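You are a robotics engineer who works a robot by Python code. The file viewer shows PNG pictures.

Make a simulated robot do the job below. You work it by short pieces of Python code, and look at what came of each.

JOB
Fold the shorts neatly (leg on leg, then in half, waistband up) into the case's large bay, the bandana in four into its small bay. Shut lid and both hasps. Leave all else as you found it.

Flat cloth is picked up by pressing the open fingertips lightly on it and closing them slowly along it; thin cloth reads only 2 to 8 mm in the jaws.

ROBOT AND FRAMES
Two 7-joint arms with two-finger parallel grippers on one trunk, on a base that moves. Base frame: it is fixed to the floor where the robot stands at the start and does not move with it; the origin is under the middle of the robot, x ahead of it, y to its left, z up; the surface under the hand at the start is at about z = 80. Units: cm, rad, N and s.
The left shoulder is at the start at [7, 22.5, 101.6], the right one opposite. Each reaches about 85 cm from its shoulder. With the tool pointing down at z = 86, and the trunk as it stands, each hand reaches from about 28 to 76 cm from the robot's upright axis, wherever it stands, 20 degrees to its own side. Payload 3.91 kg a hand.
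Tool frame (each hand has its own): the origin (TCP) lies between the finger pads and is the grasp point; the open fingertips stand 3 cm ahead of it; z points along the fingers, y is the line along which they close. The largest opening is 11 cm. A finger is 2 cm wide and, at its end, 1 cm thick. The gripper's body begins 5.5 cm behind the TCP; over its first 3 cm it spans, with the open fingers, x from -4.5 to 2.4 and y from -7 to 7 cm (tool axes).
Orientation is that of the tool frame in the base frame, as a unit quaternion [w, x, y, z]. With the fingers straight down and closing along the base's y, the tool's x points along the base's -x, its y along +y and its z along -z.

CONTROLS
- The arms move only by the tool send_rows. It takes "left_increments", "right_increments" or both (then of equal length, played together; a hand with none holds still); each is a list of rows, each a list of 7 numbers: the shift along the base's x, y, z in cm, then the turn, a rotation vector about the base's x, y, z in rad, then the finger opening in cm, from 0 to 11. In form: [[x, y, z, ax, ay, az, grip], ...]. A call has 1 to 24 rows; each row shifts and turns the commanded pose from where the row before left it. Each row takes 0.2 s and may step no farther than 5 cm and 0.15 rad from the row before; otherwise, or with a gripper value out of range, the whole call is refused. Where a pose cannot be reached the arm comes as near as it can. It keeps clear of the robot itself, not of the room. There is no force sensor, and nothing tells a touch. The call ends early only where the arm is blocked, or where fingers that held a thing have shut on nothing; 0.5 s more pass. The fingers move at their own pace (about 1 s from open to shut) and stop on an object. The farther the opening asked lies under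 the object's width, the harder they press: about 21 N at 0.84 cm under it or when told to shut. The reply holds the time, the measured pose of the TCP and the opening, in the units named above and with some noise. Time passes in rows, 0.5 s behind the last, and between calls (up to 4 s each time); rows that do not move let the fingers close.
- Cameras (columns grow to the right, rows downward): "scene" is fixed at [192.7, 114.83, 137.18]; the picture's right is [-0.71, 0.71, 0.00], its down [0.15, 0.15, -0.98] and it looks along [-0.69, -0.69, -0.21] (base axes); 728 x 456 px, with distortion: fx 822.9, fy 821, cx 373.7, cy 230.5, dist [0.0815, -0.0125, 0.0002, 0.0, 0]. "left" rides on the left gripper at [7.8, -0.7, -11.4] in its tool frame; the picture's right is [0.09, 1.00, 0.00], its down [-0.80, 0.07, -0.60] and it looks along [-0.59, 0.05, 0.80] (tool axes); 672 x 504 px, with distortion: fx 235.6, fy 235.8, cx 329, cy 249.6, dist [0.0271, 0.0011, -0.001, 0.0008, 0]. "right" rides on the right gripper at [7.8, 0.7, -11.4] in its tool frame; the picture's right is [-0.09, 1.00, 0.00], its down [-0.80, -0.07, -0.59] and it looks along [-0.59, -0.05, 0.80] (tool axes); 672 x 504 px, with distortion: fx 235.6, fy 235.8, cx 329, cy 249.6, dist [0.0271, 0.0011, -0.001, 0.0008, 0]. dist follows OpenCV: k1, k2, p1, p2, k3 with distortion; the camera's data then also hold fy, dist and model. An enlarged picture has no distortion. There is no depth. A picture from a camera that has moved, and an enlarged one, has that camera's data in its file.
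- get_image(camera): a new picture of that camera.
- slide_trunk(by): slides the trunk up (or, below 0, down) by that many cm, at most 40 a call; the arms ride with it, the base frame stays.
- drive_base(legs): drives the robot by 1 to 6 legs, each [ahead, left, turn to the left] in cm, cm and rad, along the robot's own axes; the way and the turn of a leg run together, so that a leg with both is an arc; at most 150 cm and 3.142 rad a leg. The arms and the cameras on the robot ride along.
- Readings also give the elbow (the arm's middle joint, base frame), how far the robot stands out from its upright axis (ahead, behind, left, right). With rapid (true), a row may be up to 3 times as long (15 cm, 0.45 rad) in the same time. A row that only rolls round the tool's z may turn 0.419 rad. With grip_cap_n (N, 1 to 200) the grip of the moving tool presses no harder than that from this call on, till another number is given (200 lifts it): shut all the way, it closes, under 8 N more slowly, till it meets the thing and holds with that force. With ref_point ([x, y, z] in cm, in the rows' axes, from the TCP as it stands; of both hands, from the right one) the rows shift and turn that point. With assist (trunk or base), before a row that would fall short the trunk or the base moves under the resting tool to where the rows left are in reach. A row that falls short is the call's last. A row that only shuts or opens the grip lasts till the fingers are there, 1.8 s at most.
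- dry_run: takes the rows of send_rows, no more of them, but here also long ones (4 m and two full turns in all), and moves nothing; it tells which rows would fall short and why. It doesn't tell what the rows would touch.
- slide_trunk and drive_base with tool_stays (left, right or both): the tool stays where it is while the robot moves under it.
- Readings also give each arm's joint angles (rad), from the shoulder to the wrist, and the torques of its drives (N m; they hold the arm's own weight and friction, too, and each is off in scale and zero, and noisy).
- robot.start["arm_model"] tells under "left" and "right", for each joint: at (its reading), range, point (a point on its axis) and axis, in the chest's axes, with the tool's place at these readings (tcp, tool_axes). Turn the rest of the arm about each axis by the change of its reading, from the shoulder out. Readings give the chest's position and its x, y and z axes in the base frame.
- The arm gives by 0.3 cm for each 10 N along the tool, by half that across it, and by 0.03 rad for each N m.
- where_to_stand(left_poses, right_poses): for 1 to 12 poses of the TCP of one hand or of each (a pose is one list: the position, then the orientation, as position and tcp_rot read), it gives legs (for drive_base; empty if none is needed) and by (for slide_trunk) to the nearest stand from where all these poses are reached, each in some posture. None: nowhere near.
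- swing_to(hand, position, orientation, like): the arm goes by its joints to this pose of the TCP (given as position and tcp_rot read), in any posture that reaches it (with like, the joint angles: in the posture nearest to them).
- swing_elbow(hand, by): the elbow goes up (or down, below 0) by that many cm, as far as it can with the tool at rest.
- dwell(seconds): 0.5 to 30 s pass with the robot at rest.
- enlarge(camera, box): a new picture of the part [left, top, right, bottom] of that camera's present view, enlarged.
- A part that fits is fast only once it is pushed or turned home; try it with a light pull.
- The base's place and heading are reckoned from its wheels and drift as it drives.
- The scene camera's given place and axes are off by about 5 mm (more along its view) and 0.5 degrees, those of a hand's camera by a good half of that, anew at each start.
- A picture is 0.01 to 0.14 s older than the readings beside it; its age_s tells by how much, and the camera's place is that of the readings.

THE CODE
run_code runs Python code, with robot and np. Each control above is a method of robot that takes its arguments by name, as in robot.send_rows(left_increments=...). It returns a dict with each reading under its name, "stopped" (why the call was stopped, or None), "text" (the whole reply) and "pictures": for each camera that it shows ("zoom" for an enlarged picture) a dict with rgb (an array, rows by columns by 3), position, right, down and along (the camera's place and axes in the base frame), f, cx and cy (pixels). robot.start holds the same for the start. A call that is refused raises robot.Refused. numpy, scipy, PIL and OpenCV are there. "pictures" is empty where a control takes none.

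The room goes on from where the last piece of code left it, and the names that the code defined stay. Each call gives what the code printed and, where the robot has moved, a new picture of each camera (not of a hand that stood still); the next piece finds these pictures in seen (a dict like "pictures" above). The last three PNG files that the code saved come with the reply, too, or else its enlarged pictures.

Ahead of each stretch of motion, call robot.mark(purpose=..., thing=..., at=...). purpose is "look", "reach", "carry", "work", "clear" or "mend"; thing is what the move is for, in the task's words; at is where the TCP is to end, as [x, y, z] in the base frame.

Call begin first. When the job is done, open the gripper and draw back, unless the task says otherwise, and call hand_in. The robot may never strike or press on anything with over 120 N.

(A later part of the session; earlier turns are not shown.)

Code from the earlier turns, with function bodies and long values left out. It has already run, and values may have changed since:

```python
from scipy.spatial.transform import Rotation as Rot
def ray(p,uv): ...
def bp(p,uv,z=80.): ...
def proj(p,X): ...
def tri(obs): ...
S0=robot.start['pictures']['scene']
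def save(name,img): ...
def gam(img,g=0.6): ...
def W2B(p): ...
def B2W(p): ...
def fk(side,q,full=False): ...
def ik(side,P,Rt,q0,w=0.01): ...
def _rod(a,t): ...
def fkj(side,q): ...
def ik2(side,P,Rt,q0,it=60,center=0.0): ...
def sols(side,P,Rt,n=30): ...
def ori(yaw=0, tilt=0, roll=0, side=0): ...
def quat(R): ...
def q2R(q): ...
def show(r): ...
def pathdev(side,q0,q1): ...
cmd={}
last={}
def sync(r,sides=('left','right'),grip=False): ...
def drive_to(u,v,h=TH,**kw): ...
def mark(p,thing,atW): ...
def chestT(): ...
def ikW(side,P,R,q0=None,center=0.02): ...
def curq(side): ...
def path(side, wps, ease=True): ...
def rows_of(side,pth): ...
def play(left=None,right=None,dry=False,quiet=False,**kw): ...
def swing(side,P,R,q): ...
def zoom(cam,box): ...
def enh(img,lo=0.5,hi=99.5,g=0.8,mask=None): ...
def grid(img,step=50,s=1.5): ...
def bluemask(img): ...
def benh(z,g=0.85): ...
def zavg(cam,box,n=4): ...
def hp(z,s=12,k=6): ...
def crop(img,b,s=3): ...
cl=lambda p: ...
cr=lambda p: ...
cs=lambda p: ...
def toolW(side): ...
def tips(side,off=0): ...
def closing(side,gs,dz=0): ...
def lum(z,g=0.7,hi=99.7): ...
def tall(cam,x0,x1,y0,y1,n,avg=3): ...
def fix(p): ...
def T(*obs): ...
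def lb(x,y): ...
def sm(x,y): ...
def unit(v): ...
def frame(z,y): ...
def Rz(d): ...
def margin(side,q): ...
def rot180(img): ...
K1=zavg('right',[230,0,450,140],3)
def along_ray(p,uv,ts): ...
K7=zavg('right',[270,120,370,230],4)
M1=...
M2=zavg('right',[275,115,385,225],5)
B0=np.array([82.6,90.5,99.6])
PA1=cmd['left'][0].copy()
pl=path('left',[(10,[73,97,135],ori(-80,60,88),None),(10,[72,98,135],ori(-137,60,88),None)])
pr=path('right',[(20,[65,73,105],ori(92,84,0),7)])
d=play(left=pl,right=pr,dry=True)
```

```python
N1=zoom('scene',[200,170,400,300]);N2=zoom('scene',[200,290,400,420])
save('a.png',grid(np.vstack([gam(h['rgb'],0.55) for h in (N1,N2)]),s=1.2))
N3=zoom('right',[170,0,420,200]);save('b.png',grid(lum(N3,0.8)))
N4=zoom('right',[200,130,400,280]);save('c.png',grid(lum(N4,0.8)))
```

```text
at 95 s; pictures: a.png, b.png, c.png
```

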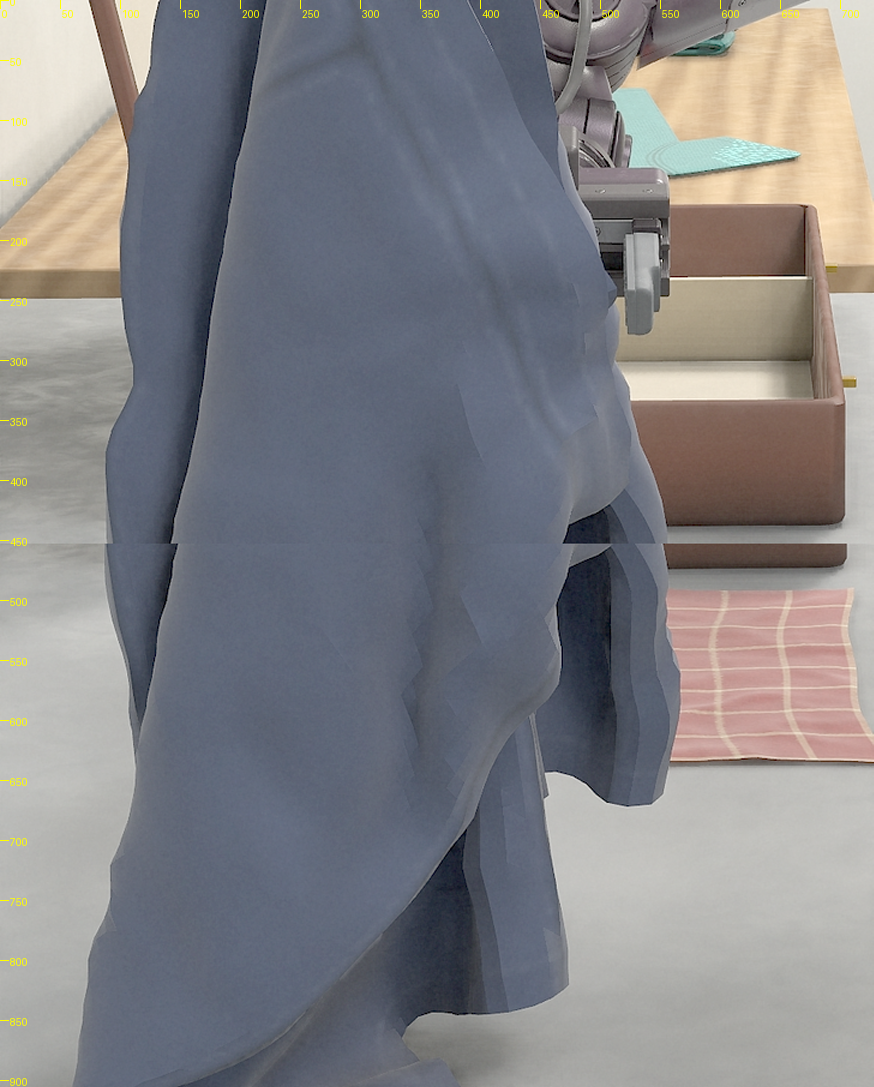

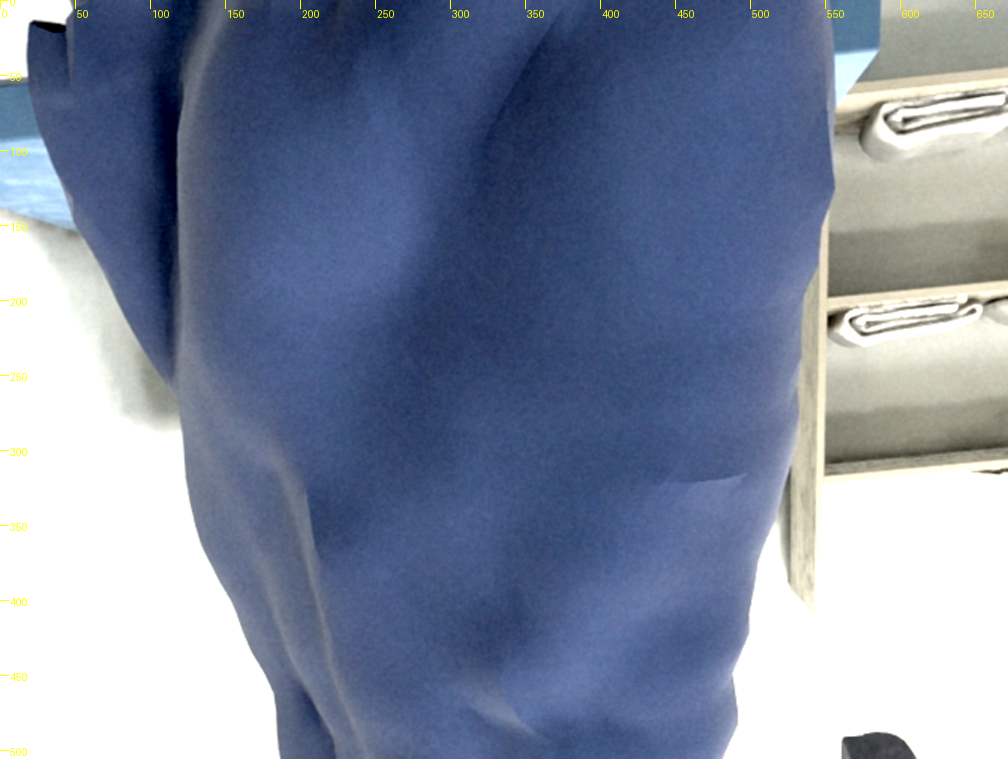

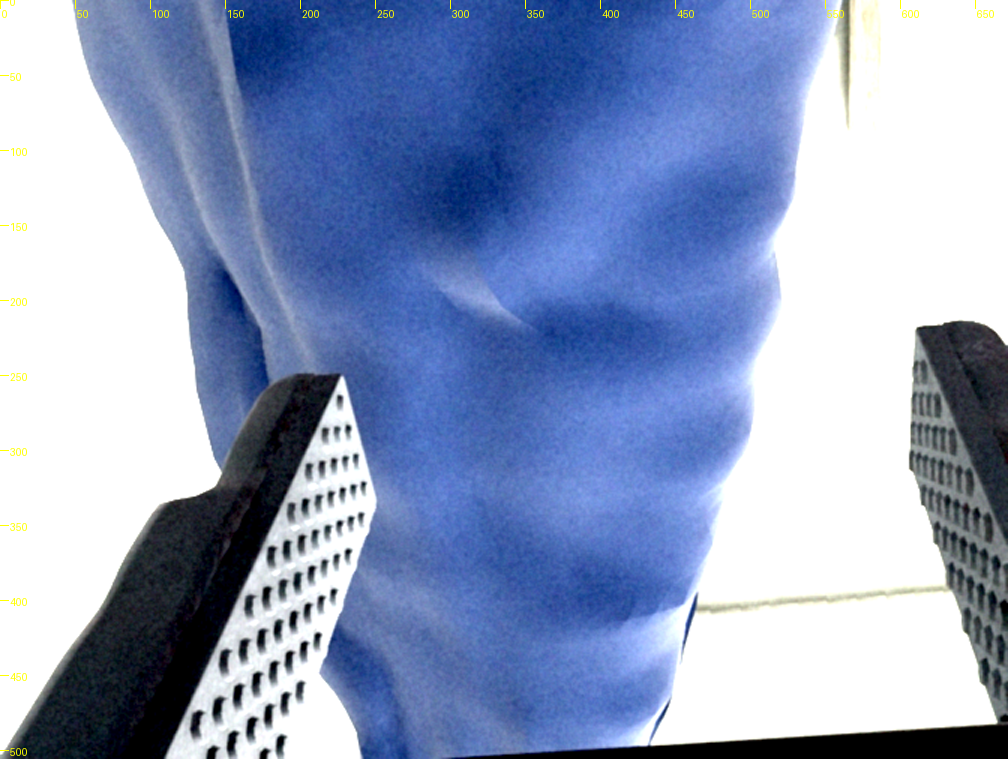

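```python
N5=zoom('left',[0,0,340,270]);save('a.png',grid(lum(N5,0.8)))
N6=zoom('scene',[270,200,390,340]);save('b.png',grid(lum(N6,0.8)))
N7=zoom('right',[310,0,420,130]);save('c.png',grid(lum(N7,0.8)))
print('A-leg edge',T((N3,(555,125)),(N2,(565,97))))
X=along_ray(N1,(522,405),np.arange(112,132,2.));PAn,RAn=toolW('left');print(np.c_[X,np.linalg.norm(X-PAn-RAn[:,2],axis=1),proj(N5,W2B(X)),proj(N3,W2B(X))])
print('old A leg edge',T((K1,(180,370)),(M1,(220,110))),T((K1,(135,205)),(M1,(190,0))))
```

```text
A-leg edge (array([59.35, 86.54, 94.81]), [0.13, 0.13])
[[ 60.83 108.63 106.64  31.89 271.6  472.49 469.64 398.3 ]
 [ 60.86 106.71 106.09  31.75 279.25 445.85 471.27 394.7 ]
 [ 60.9  104.79 105.54  31.74 286.77 419.67 473.06 390.77]
 [ 60.93 102.86 104.98  31.85 294.17 393.93 475.02 386.44]
 [ 60.96 100.94 104.43  32.08 301.44 368.62 477.19 381.66]
 [ 60.99  99.02 103.87  32.44 308.59 343.73 479.59 376.36]
 [ 61.02  97.1  103.32  32.91 315.62 319.26 482.28 370.45]
 [ 61.05  95.18 102.77  33.5  322.53 295.18 485.29 363.81]
 [ 61.09  93.26 102.21  34.2  329.34 271.5  488.7  356.3 ]
 [ 61.12  91.34 101.66  34.99 336.03 248.2  492.59 347.73]]
old A leg edge (array([85.5 , 92.  , 96.13]), [1.13, 1.13]) (array([86.16, 91.37, 89.84]), [0.47, 0.47])
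at 95 s; pictures: a.png, b.png, c.png
```

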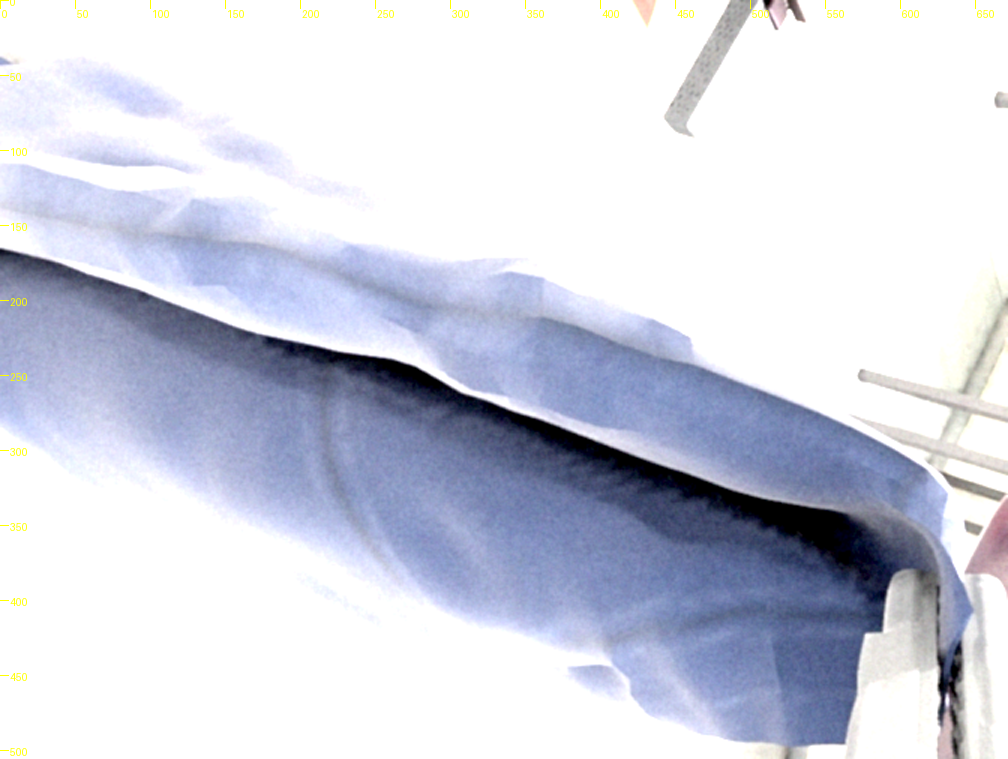

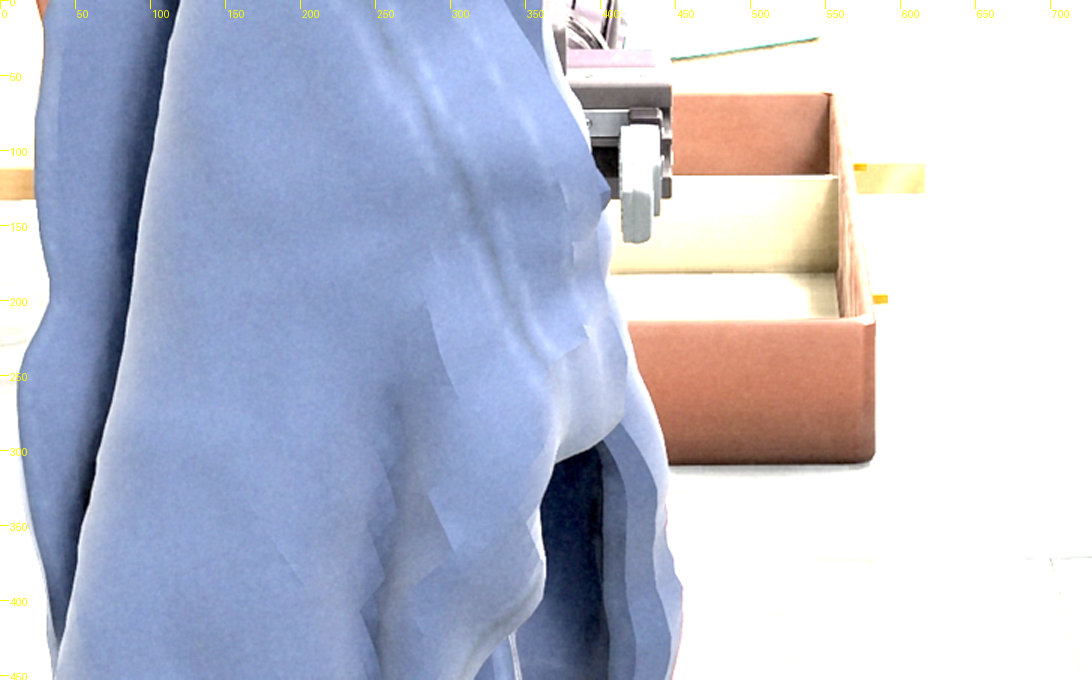

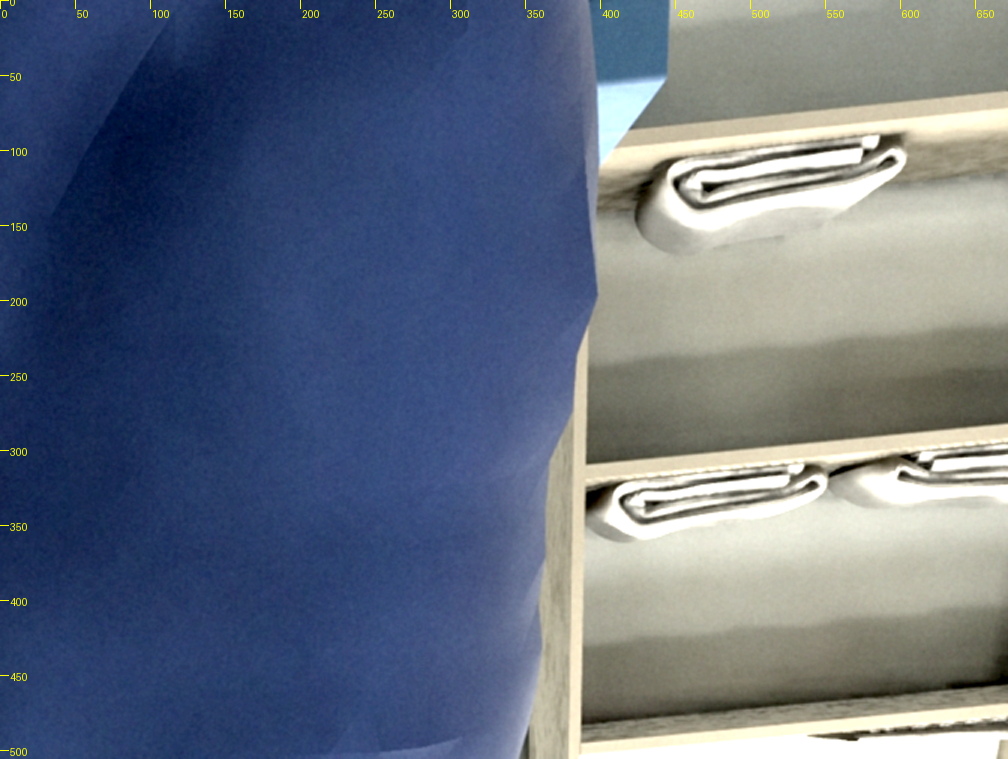

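```python
for c in ('scene','right','left'):
    g=robot.get_image(camera=c)
    save({'scene':'a','right':'b','left':'c'}[c]+'.png',gam(g['pictures'][c]['rgb'],0.7))
print(g['text']); print(cmd['left'][0],cmd['right'][0])
```

```text
taken
[ 72.  98. 135.] [ 65.  73. 105.]
at 95 s; pictures: a.png, b.png, c.png
```

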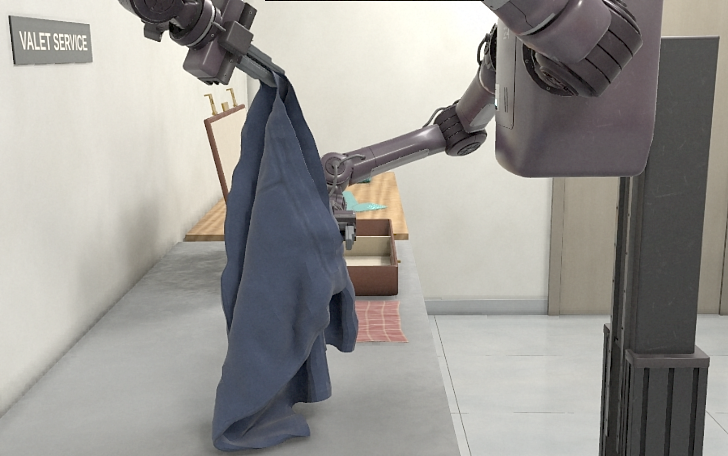

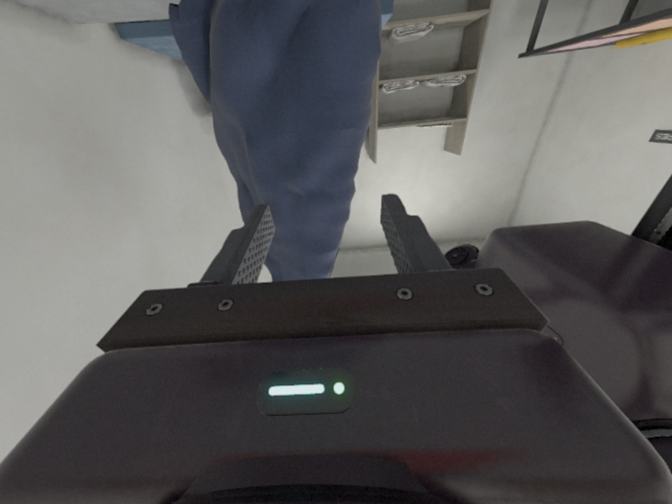

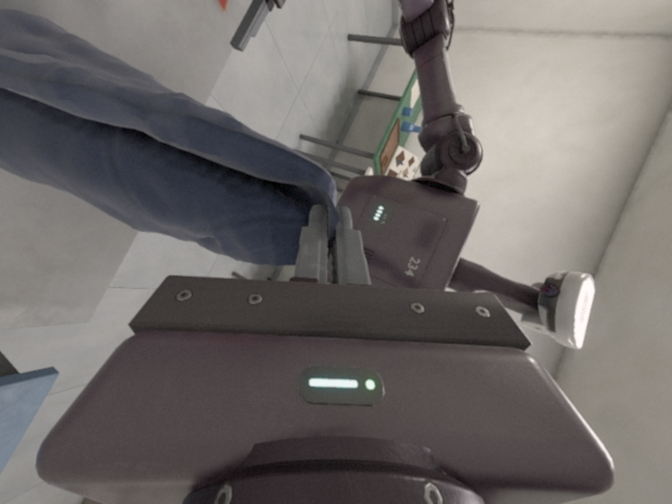

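```python
pl=path('left',[(12,[78,97,135],ori(-102,60,88),None)])
pr=path('right',[(12,[61,73,105],ori(58,84,0),7)])
d=play(left=pl,right=pr,dry=True)
if 'every row' in d['text']:
    mark('carry','shorts',[78,97,135]);r=play(left=pl,right=pr)
```

```text
DRY: every row is in reach
left W [ 78.    96.87 135.03] g 0.34 q [ 1.78  0.73 -1.48  1.35 -1.13  1.01 -0.71]
right W [ 61.07  73.08 105.  ] g 7.06 q [-0.64  0.91 -0.03  2.05 -0.38  0.5   0.47]
robot [23.22 89.16] -0.764 chest z 137.62 t 98.3
left err [-0.   -0.13  0.03] [-0.01  0.   -0.  ]
right err [0.07 0.08 0.  ] [-0.01  0.    0.  ]
at 98 s; pictures: scene, right, left
```

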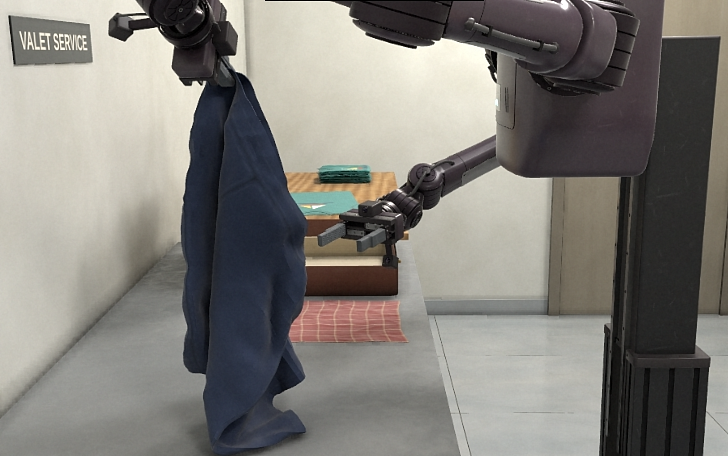

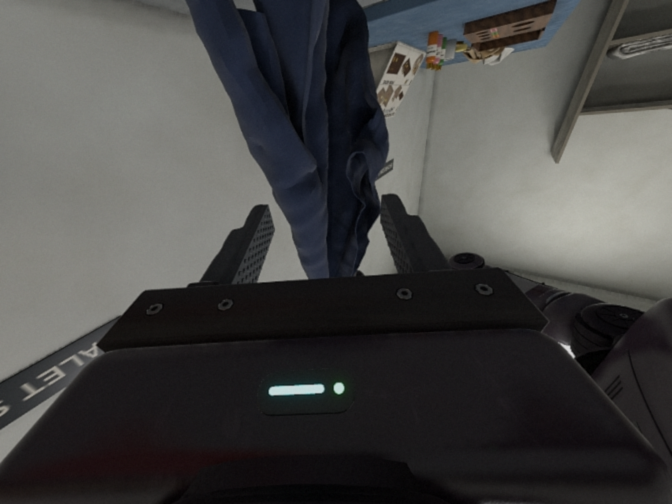

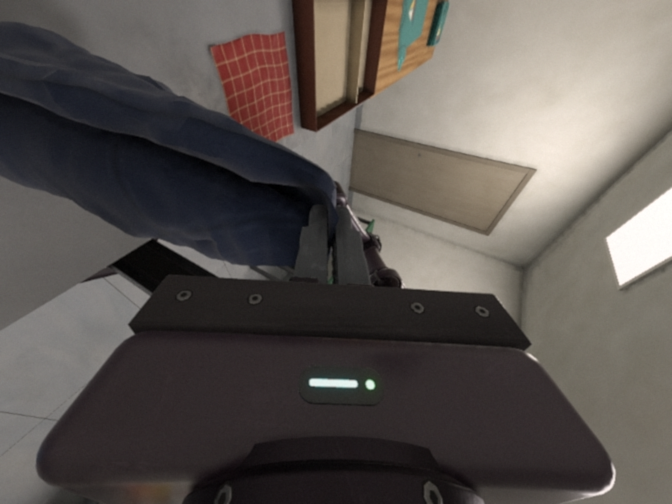

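```python
O1=zoom('right',[285,110,425,230]);O2=zoom('scene',[230,200,350,320])
save('a.png',grid(lum(O1,0.7)));save('b.png',grid(lum(O2,0.8)))
```

```text
at 100 s; pictures: a.png, b.png
```

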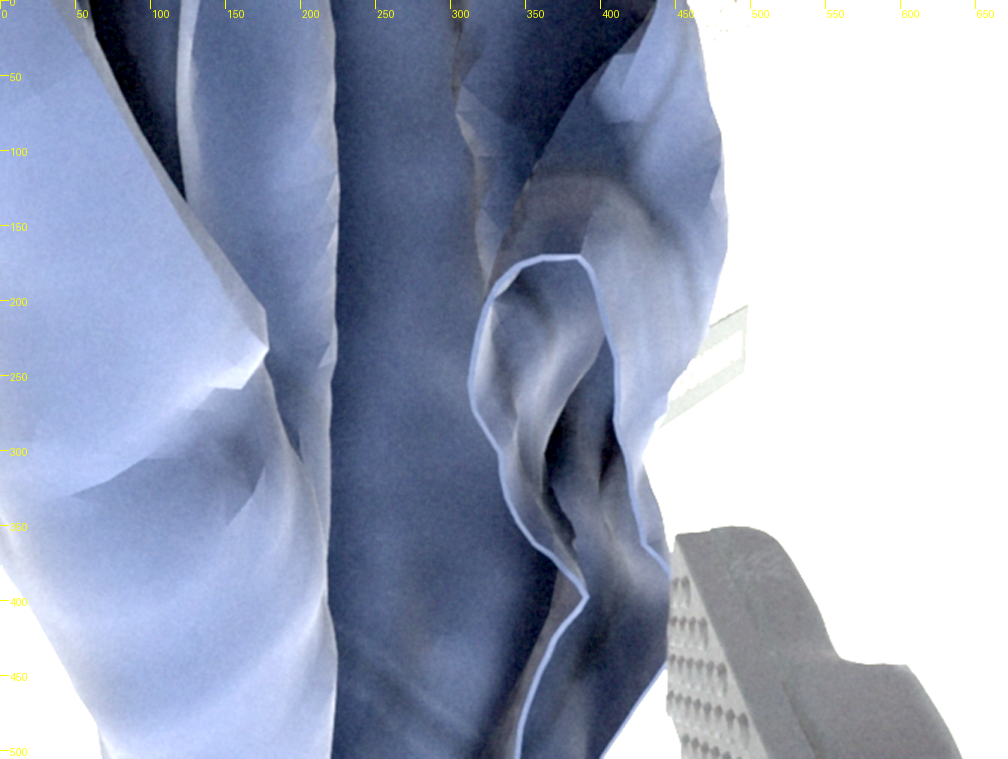

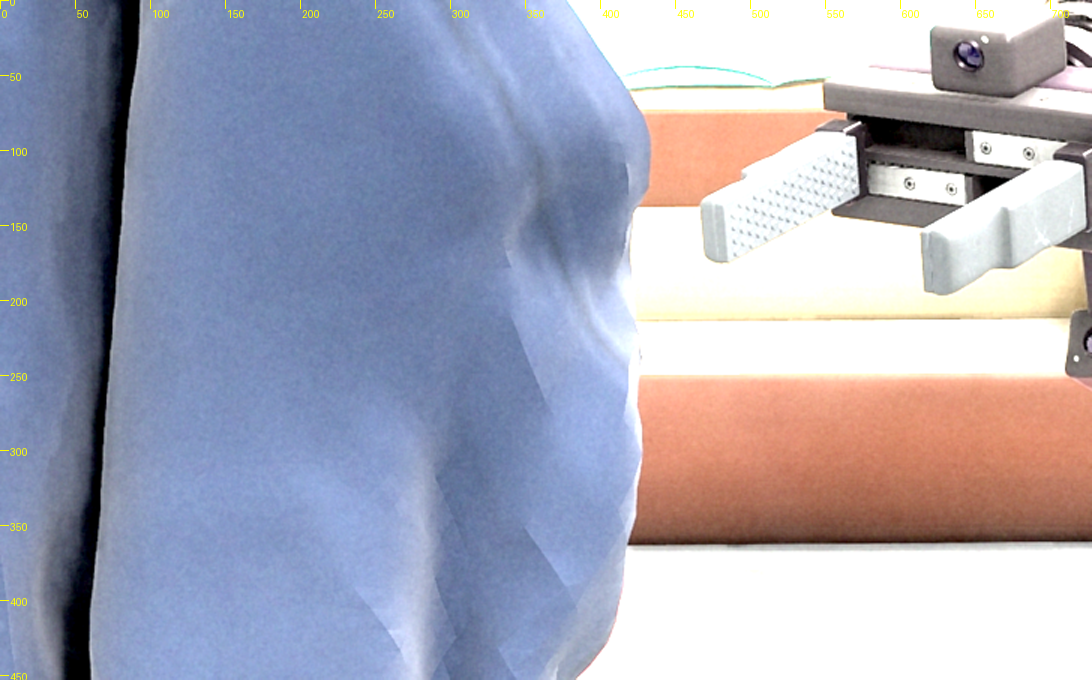

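```python
PAn,RAn=toolW('left')
for n,uv in (('B',(378,171)),('band line on outline',(470,215)),('outline',(485,150)),('bulge',(450,400))):
    X=along_ray(O1,uv,np.arange(26,42,2.));print(n);print(np.c_[X,np.linalg.norm(X-PAn-RAn[:,2],axis=1),proj(fix(O2),W2B(X))])
print(B2W(O1['position']))
```

```text
B
[[ 64.79  86.59 102.35  35.97 489.69 279.81]
 [ 65.63  88.39 102.64  34.99 468.18 284.57]
 [ 66.47  90.18 102.92  34.09 446.07 289.46]
 [ 67.31  91.97 103.21  33.29 423.34 294.5 ]
 [ 68.15  93.77 103.49  32.6  399.94 299.67]
 [ 68.99  95.56 103.77  32.01 375.87 305.  ]
 [ 69.82  97.35 104.06  31.54 351.07 310.49]
 [ 70.66  99.15 104.34  31.19 325.53 316.15]]
band line on outline
[[ 62.74  87.26 103.44  35.65 536.53 259.2 ]
 [ 63.42  89.1  103.81  34.63 519.21 262.09]
 [ 64.1   90.94 104.17  33.7  501.38 265.06]
 [ 64.79  92.79 104.54  32.86 483.02 268.12]
 [ 65.47  94.63 104.91  32.13 464.11 271.28]
 [ 66.15  96.48 105.28  31.5  444.62 274.53]
 [ 66.83  98.32 105.64  31.   424.52 277.88]
 [ 67.51 100.17 106.01  30.61 403.79 281.33]]
outline
[[ 62.54  87.56 102.06  36.87 541.26 292.05]
 [ 63.21  89.43 102.32  35.98 524.38 297.97]
 [ 63.88  91.3  102.59  35.18 507.   304.07]
 [ 64.54  93.16 102.85  34.48 489.1  310.34]
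 [ 65.21  95.03 103.11  33.88 470.67 316.81]
 [ 65.87  96.9  103.37  33.39 451.67 323.48]
 [ 66.54  98.77 103.63  33.01 432.08 330.35]
 [ 67.21 100.63 103.89  32.76 411.87 337.44]]
bulge
[[ 62.67  86.07 107.6   32.47 538.05 158.59]
 [ 63.34  87.82 108.28  31.08 520.91 152.19]
 [ 64.02  89.57 108.97  29.76 503.27 145.61]
 [ 64.69  91.32 109.66  28.52 485.12 138.83]
 [ 65.37  93.08 110.34  27.36 466.43 131.86]
 [ 66.04  94.83 111.03  26.31 447.17 124.67]
 [ 66.72  96.58 111.72  25.38 427.33 117.26]
 [ 67.39  98.34 112.4   24.57 406.86 109.63]]
[53.89 63.28 98.67]
at 100 s; pictures: none, as the robot has not moved
```

```python
RB=ori(76,98,0);zB=RB[:,2];print(RB)
PB=np.array([68.1,94.3,104.5])
pr=path('right',[(8,PB-7.5*zB,RB,6.5)])
d=play(right=pr,dry=True)
if 'every row' in d['text']:
    mark('reach','shorts',PB);r=play(right=pr)
    O3=zoom('right',[240,90,440,270]);save('a.png',grid(lum(O3,0.7)))
    O4=zoom('scene',[250,210,370,310]);save('b.png',grid(lum(O4,0.8)))
```

```text
[[ 0.03 -0.97  0.24]
 [ 0.14  0.24  0.96]
 [-0.99  0.    0.14]]
DRY: every row is in reach
left W [ 77.98  96.98 134.99] g 0.34 q [ 1.78  0.73 -1.48  1.36 -1.13  1.01 -0.71]
right W [ 66.4   87.09 103.4 ] g 6.55 q [ 0.07  0.61 -0.58  1.61 -0.63  0.67  0.29]
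robot [23.22 89.16] -0.764 chest z 137.62 t 103.1
right err [ 0.1  -0.   -0.06] [-0.  0. -0.]
at 103 s; pictures: scene, right, a.png, b.png
```

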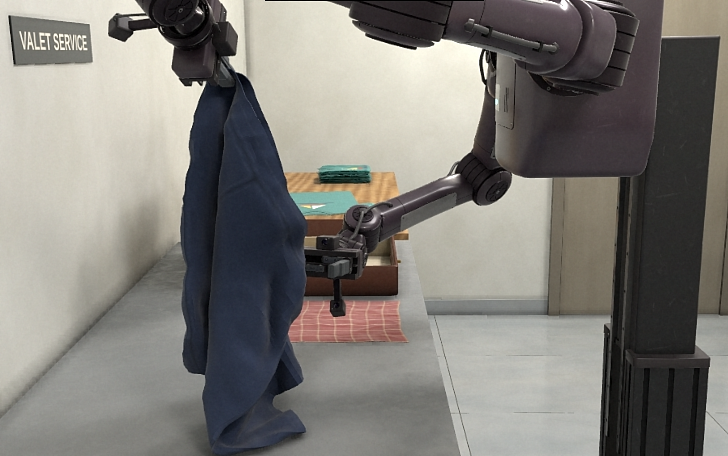

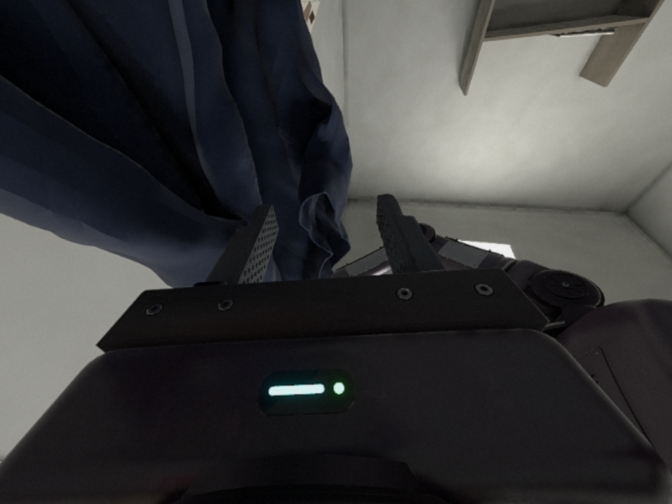

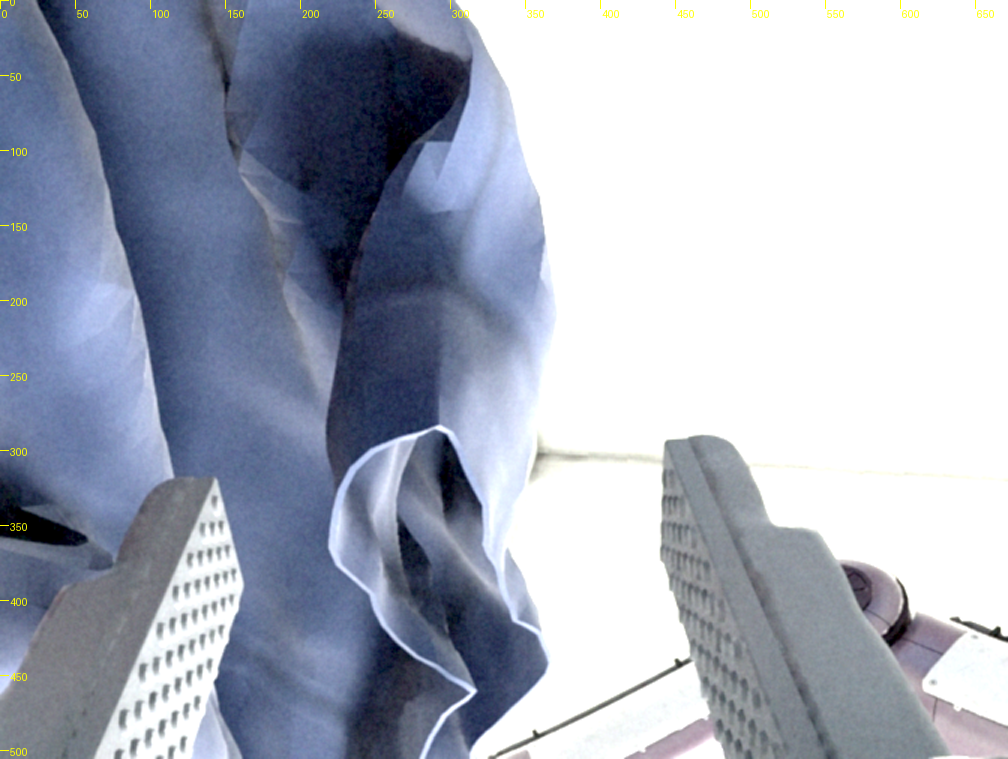

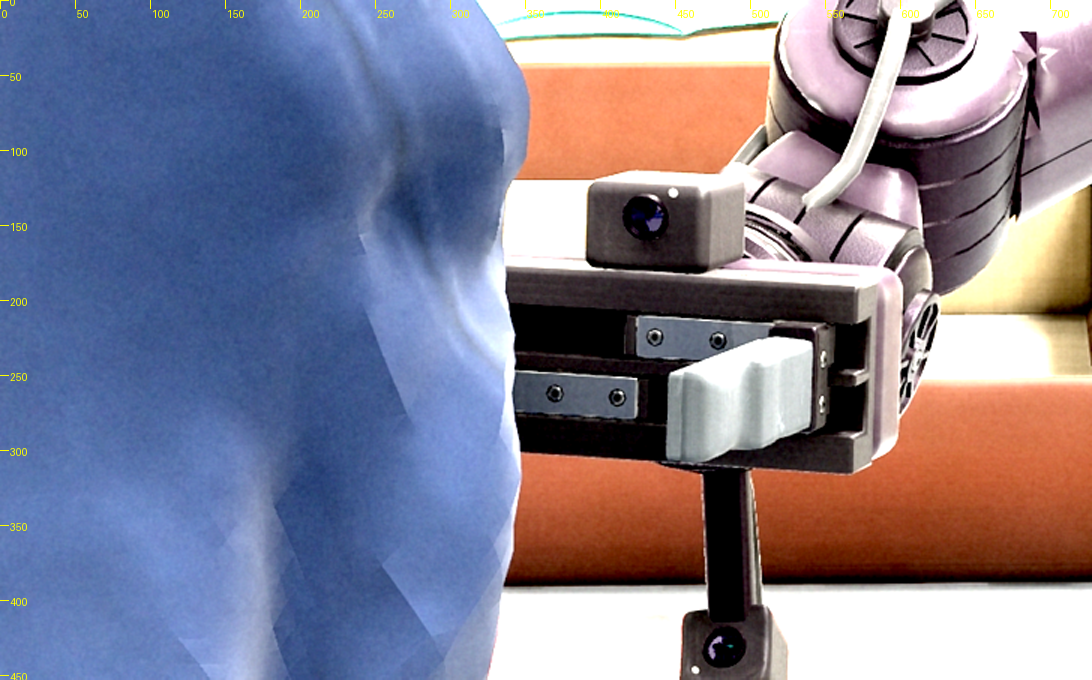

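```python
for n,a,b in (('seam vertex',(293,284),(387,171)),('far bottom',(245,303),(345,175)),('far side',(222,370),(315,272)),('kink',(315,460),(390,397)),('near kink',(343,412),(428,362)),('seam/band',(300,190),(408,120)),('notch',(300,95),(424,35))):
    X,e=T((O3,a),(O1,b));P,R=toolW('right');print(n,X,e,'tool',(X-P)@R)
```

```text
seam vertex [ 67.56  92.55 103.38] [0.26, 0.26] tool [0.77 0.21 5.52]
far bottom [ 68.46  91.42 103.3 ] [0.33, 0.33] tool [ 0.73 -0.94  4.64]
far side [ 70.01  92.34 106.35] [0.25, 0.25] tool [-2.11 -2.22  6.31]
kink [ 67.69  93.05 110.55] [0.21, 0.21] tool [-6.26  0.2   7.  ]
near kink [ 67.06  94.83 109.84] [0.19, 0.19] tool [-5.35  1.25  8.46]
seam/band [ 68.2   95.84 102.36] [0.14, 0.14] tool [2.23 0.39 8.7 ]
notch [ 68.18  96.88 100.1 ] [0.21, 0.21] tool [4.61 0.66 9.39]
at 103 s; pictures: none, as the robot has not moved
```

```python
P,R=toolW('right');PB=P+R@np.array([-0.1,-0.15,6.0])
mark('reach','shorts',PB)
r=play(right=path('right',[(4,PB,RB,6.0)]),quiet=True)
z=zoom('right',[220,110,440,285]);save('a.png',grid(lum(z,0.7)))
r=play(right=closing('right',[0]))
z=zoom('right',[220,110,440,285]);save('b.png',grid(lum(z,0.7)))
```

```text
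left W [ 77.97  97.02 134.99] g 0.34 q [ 1.78  0.73 -1.48  1.36 -1.13  1.   -0.71]
right W [ 68.11  92.83 104.21] g 0.34 q [ 0.15  0.48 -0.65  1.56 -0.61  0.57  0.28]
robot [23.22 89.16] -0.764 chest z 137.62 t 106.7
right err [ 0.11  0.02 -0.1 ] [ 0. -0. -0.]
at 107 s; pictures: scene, right, a.png, b.png
```

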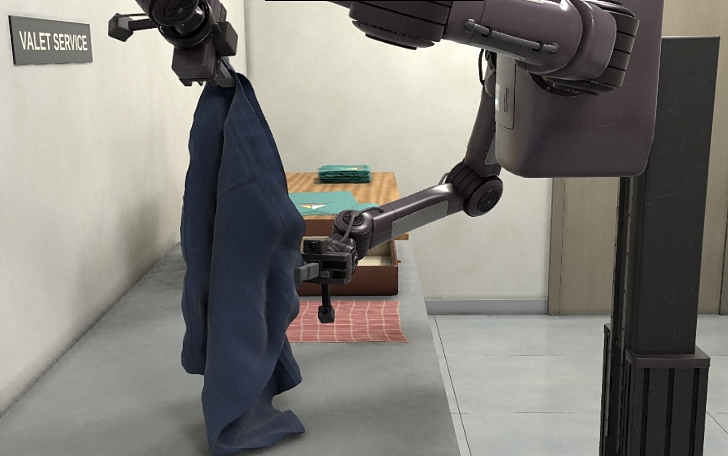

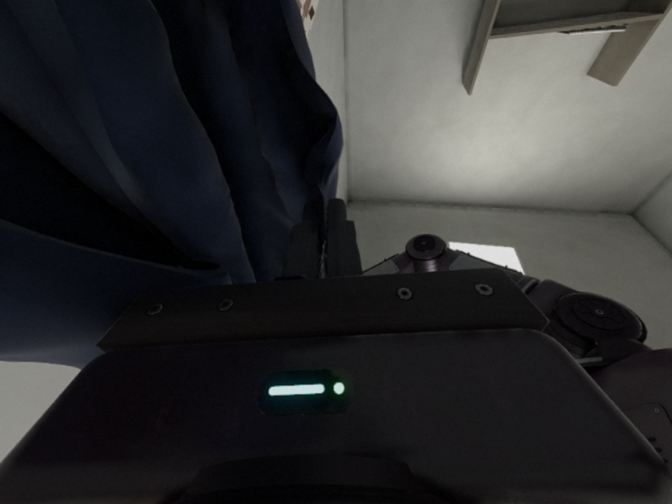

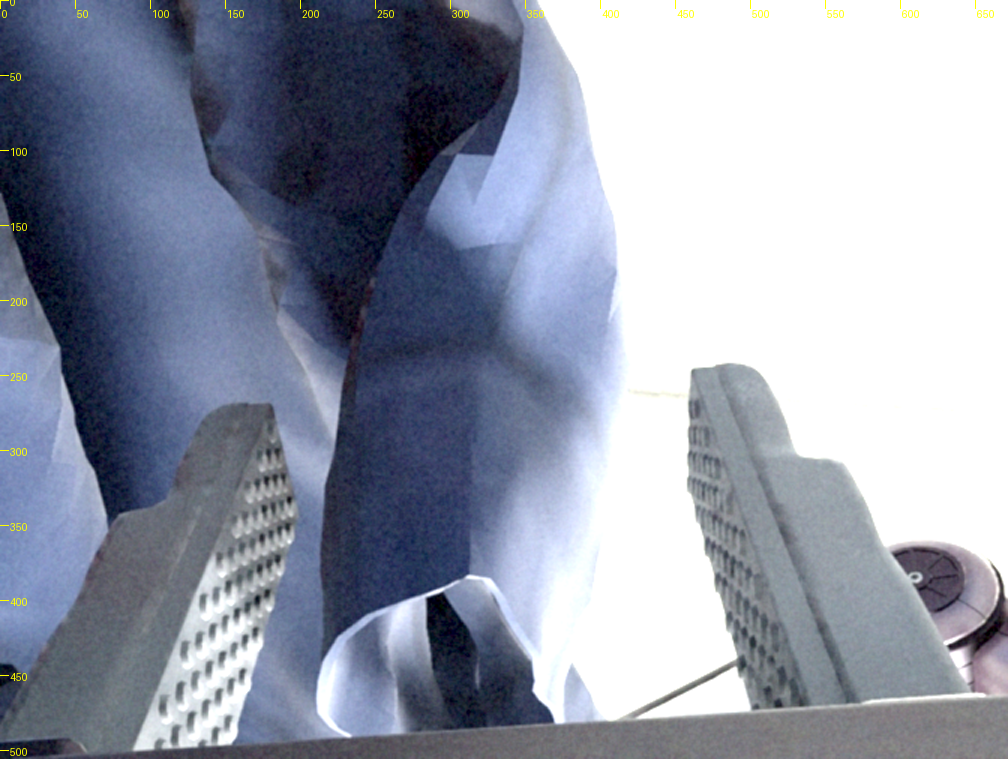

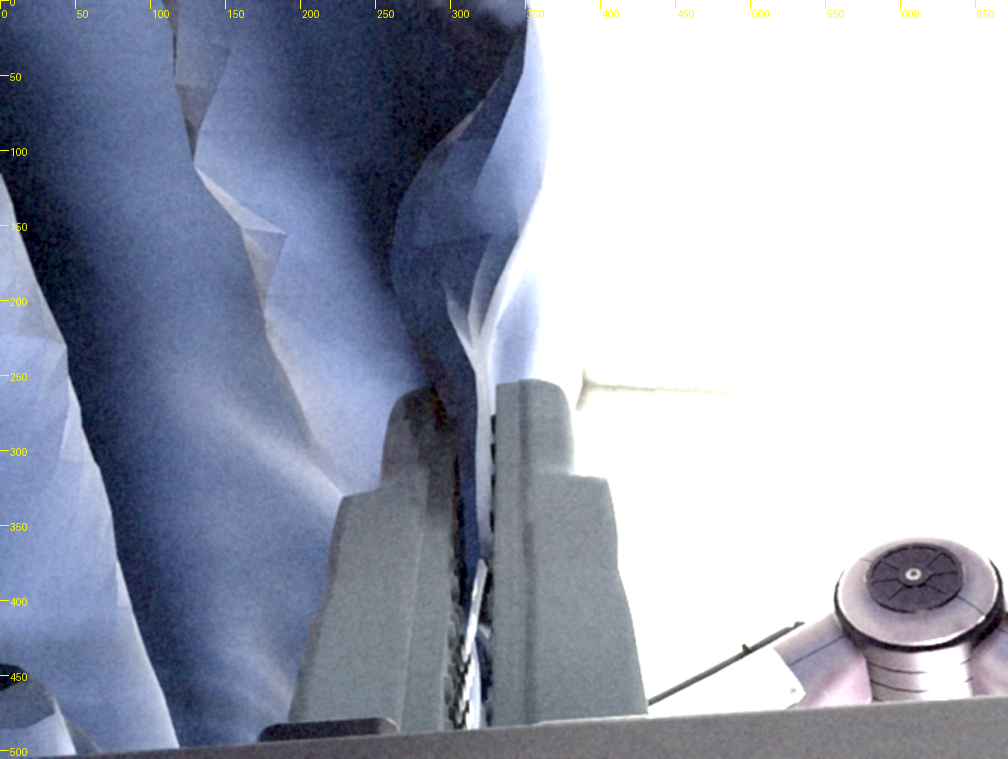

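```python
def Ry(d): return Rot.from_euler('y',d,degrees=True).as_matrix()
def Rx(d): return Rot.from_euler('x',d,degrees=True).as_matrix()
def wori(sg,lean,tilt): return Ry(-tilt)@ori(-90*sg,lean,0)
V0=89.5
pl=path('left',[(16,[84,V0+16,127],wori(1,45,20),None)])
pr=path('right',[(16,[84,V0-16,127],wori(-1,45,20),None)])
print([round(float(np.linalg.norm(a[0]-b[0])),1) for a,b in zip(pl,pr)])
d=play(left=pl,right=pr,dry=True)
if 'every row' in d['text']:
    mark('carry','shorts',[84,V0-16,127]);r=play(left=pl,right=pr)
```

```text
[31.7, 30.6, 29.3, 27.8, 26.5, 25.3, 24.6, 24.2, 24.4, 25.1, 26.2, 27.4, 28.8, 30.1, 31.2, 32.0]
DRY: every row is in reach
left W [ 83.97 105.45 127.06] g 0.34 q [ 1.51  0.9  -1.21  1.47 -1.18  0.43  0.56]
right W [ 84.11  73.5  126.83] g 0.34 q [ 1.37  0.85 -0.98  1.43 -1.31  0.32  0.49]
robot [23.22 89.16] -0.764 chest z 137.55 t 111.4
left err [-0.03 -0.05  0.06] [-0.01 -0.    0.  ]
right err [ 0.11 -0.   -0.17] [-0.  0. -0.]
at 112 s; pictures: scene, right, left
```

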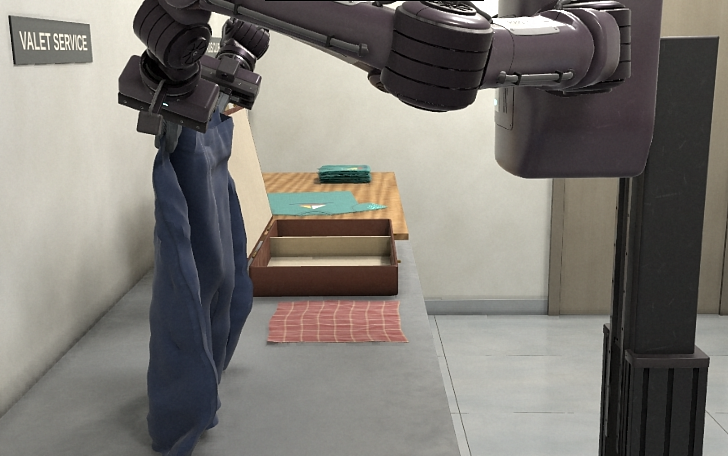

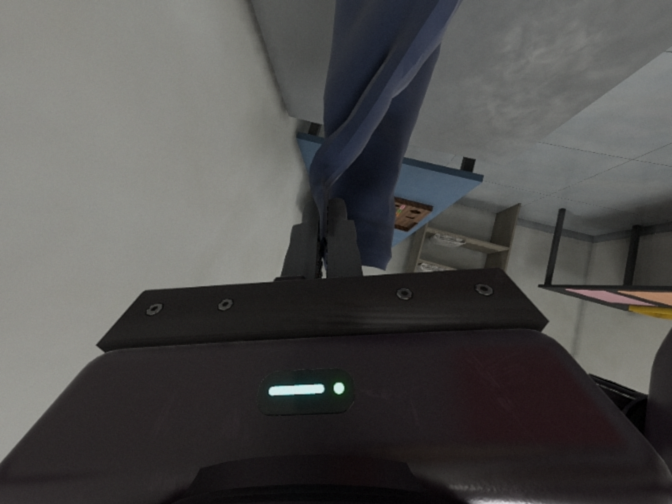

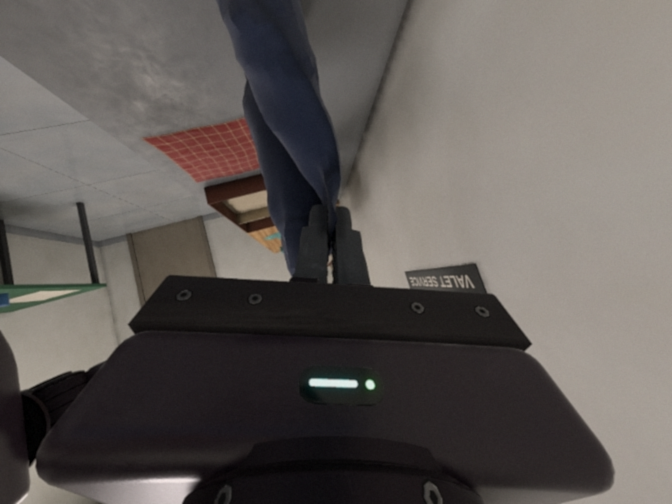

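```python
Q1=zoom('scene',[120,90,300,220]);Q2=zoom('scene',[100,205,300,335]);Q3=zoom('scene',[100,326,300,456])
save('a.png',grid(lum(Q1,0.8)));save('b.png',np.vstack([gam(h['rgb'],0.55) for h in (Q2,Q3)]))
print(last['left_joint torques'],last['right_joint torques'])
print(B2W(bp(fix(S0),[[183,455],[150,440],[215,425],[232,365]],82)))
```

```text
[16.82, -0.82, 8.71, 0.94, 1.38, 0.5, 0.19] [25.05, 1.36, 7.76, 1.02, 1.3, 0.39, -0.06]
[[ 83.86 108.18  82.  ]
 [ 89.61 103.41  82.  ]
 [ 81.    98.82  82.  ]
 [ 82.12  74.3   82.  ]]
at 117 s; pictures: a.png, b.png
```

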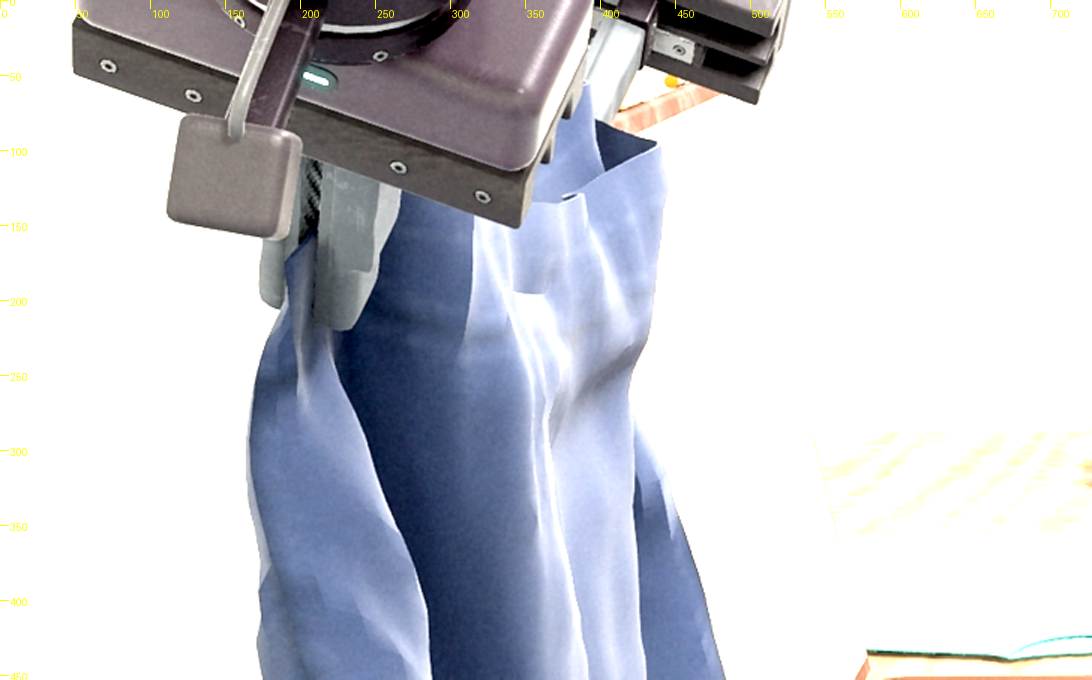

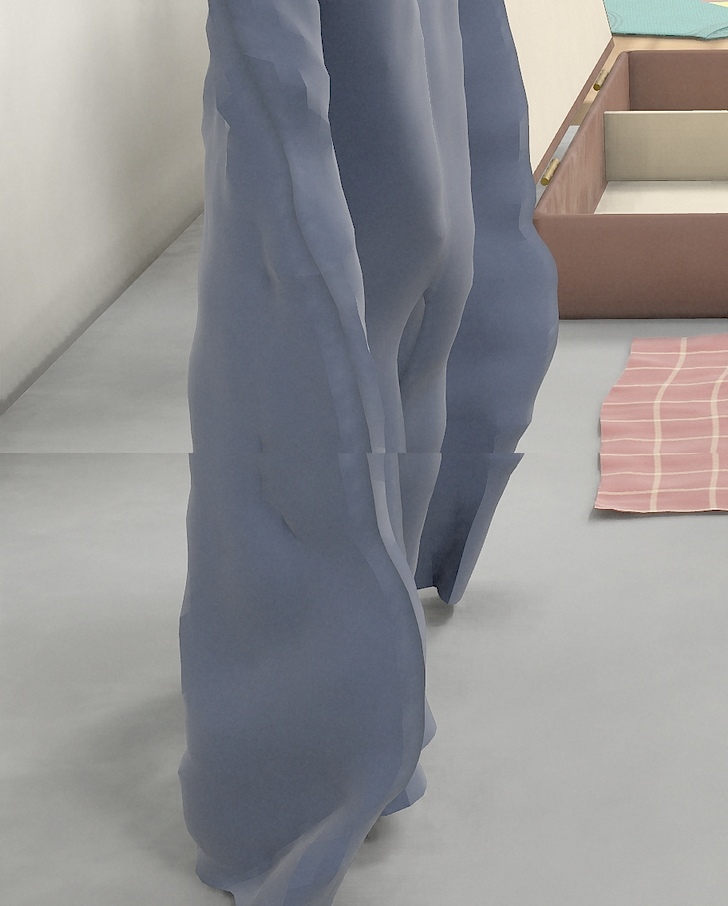

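```python
for z,lean,tilt,u in ((128,25,0,84),(128,30,0,82),(128,35,-5,80),(126,25,0,80),(122,22,0,80)):
    pl=path('left',[(8,[u,V0+17.2,z],wori(1,lean,tilt),None)]);pr=path('right',[(8,[u,V0-17.2,z],wori(-1,lean,tilt),None)])
    print(z,lean,tilt,u,ikW('left',pl[-1][0],pl[-1][1],curq('left')))
    d=play(left=pl,right=pr,dry=True)
```

```text
128 25 0 84 (array([ 2.11,  0.51, -2.09,  1.15, -1.24,  0.87,  0.72]), np.float64(0.00013668043613690895))
DRY: every row is in reach
128 30 0 82 (array([ 2.09,  0.65, -1.99,  1.28, -1.22,  0.83,  0.77]), np.float64(7.309881798360309e-05))
DRY: every row is in reach
128 35 -5 80 (array([ 2.09,  0.7 , -2.01,  1.33, -1.19,  0.93,  0.82]), np.float64(7.634297318413406e-05))
DRY: every row is in reach
126 25 0 80 (array([ 2.07,  0.69, -1.95,  1.4 , -1.26,  0.71,  0.81]), np.float64(4.3371011197946266e-05))
DRY: every row is in reach
122 22 0 80 (array([ 1.98,  0.69, -1.91,  1.42, -1.26,  0.6 ,  0.8 ]), np.float64(3.2857873711658755e-05))
DRY: every row is in reach
at 118 s; pictures: scene
```

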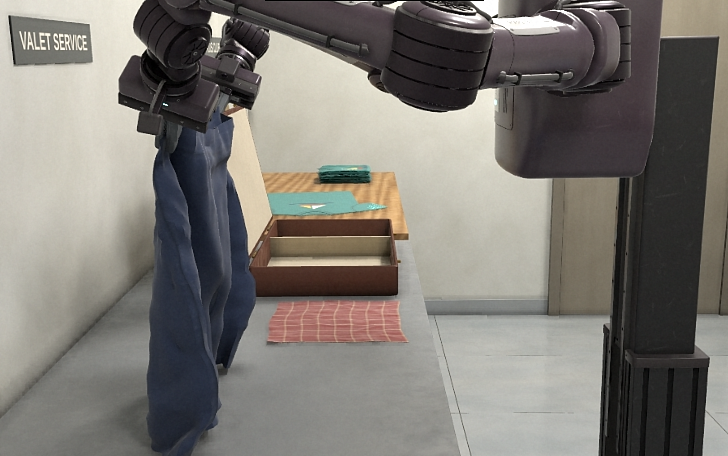

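```python
pl=path('left',[(6,[85,V0+16.8,130],wori(1,22,0),None)]);pr=path('right',[(6,[85,V0-16.8,130],wori(-1,22,0),None)])
d=play(left=pl,right=pr,dry=True)
if 'every row' in d['text']:
    mark('work','shorts',[85,V0-16.8,130]);r=play(left=pl,right=pr)
    print(last['left_joint torques'],last['right_joint torques'])
    Q1=zoom('scene',[120,70,300,220]);Q2=zoom('scene',[100,205,300,335]);Q3=zoom('scene',[100,326,300,456])
    save('a.png',grid(lum(Q1,0.8)));save('b.png',np.vstack([gam(h['rgb'],0.55) for h in (Q2,Q3)]))
```

```text
DRY: every row is in reach
left W [ 84.95 106.27 130.04] g 0.34 q [ 2.07  0.44 -1.96  0.99 -1.46  0.79  0.57]
right W [ 85.06  72.71 129.83] g 0.34 q [ 2.07  0.44 -1.96  0.99 -1.46  0.78  0.58]
robot [23.22 89.16] -0.764 chest z 137.57 t 120.7
left err [-0.05 -0.03  0.04] [-0.   -0.01  0.  ]
right err [ 0.06  0.01 -0.17] [-0.   -0.01  0.  ]
[18.59, -2.47, 5.6, -3.41, 0.3, 0.43, 0.15] [28.37, -0.23, 5.54, -3.85, 0.41, 0.22, -0.02]
at 122 s; pictures: scene, right, left, a.png, b.png
```

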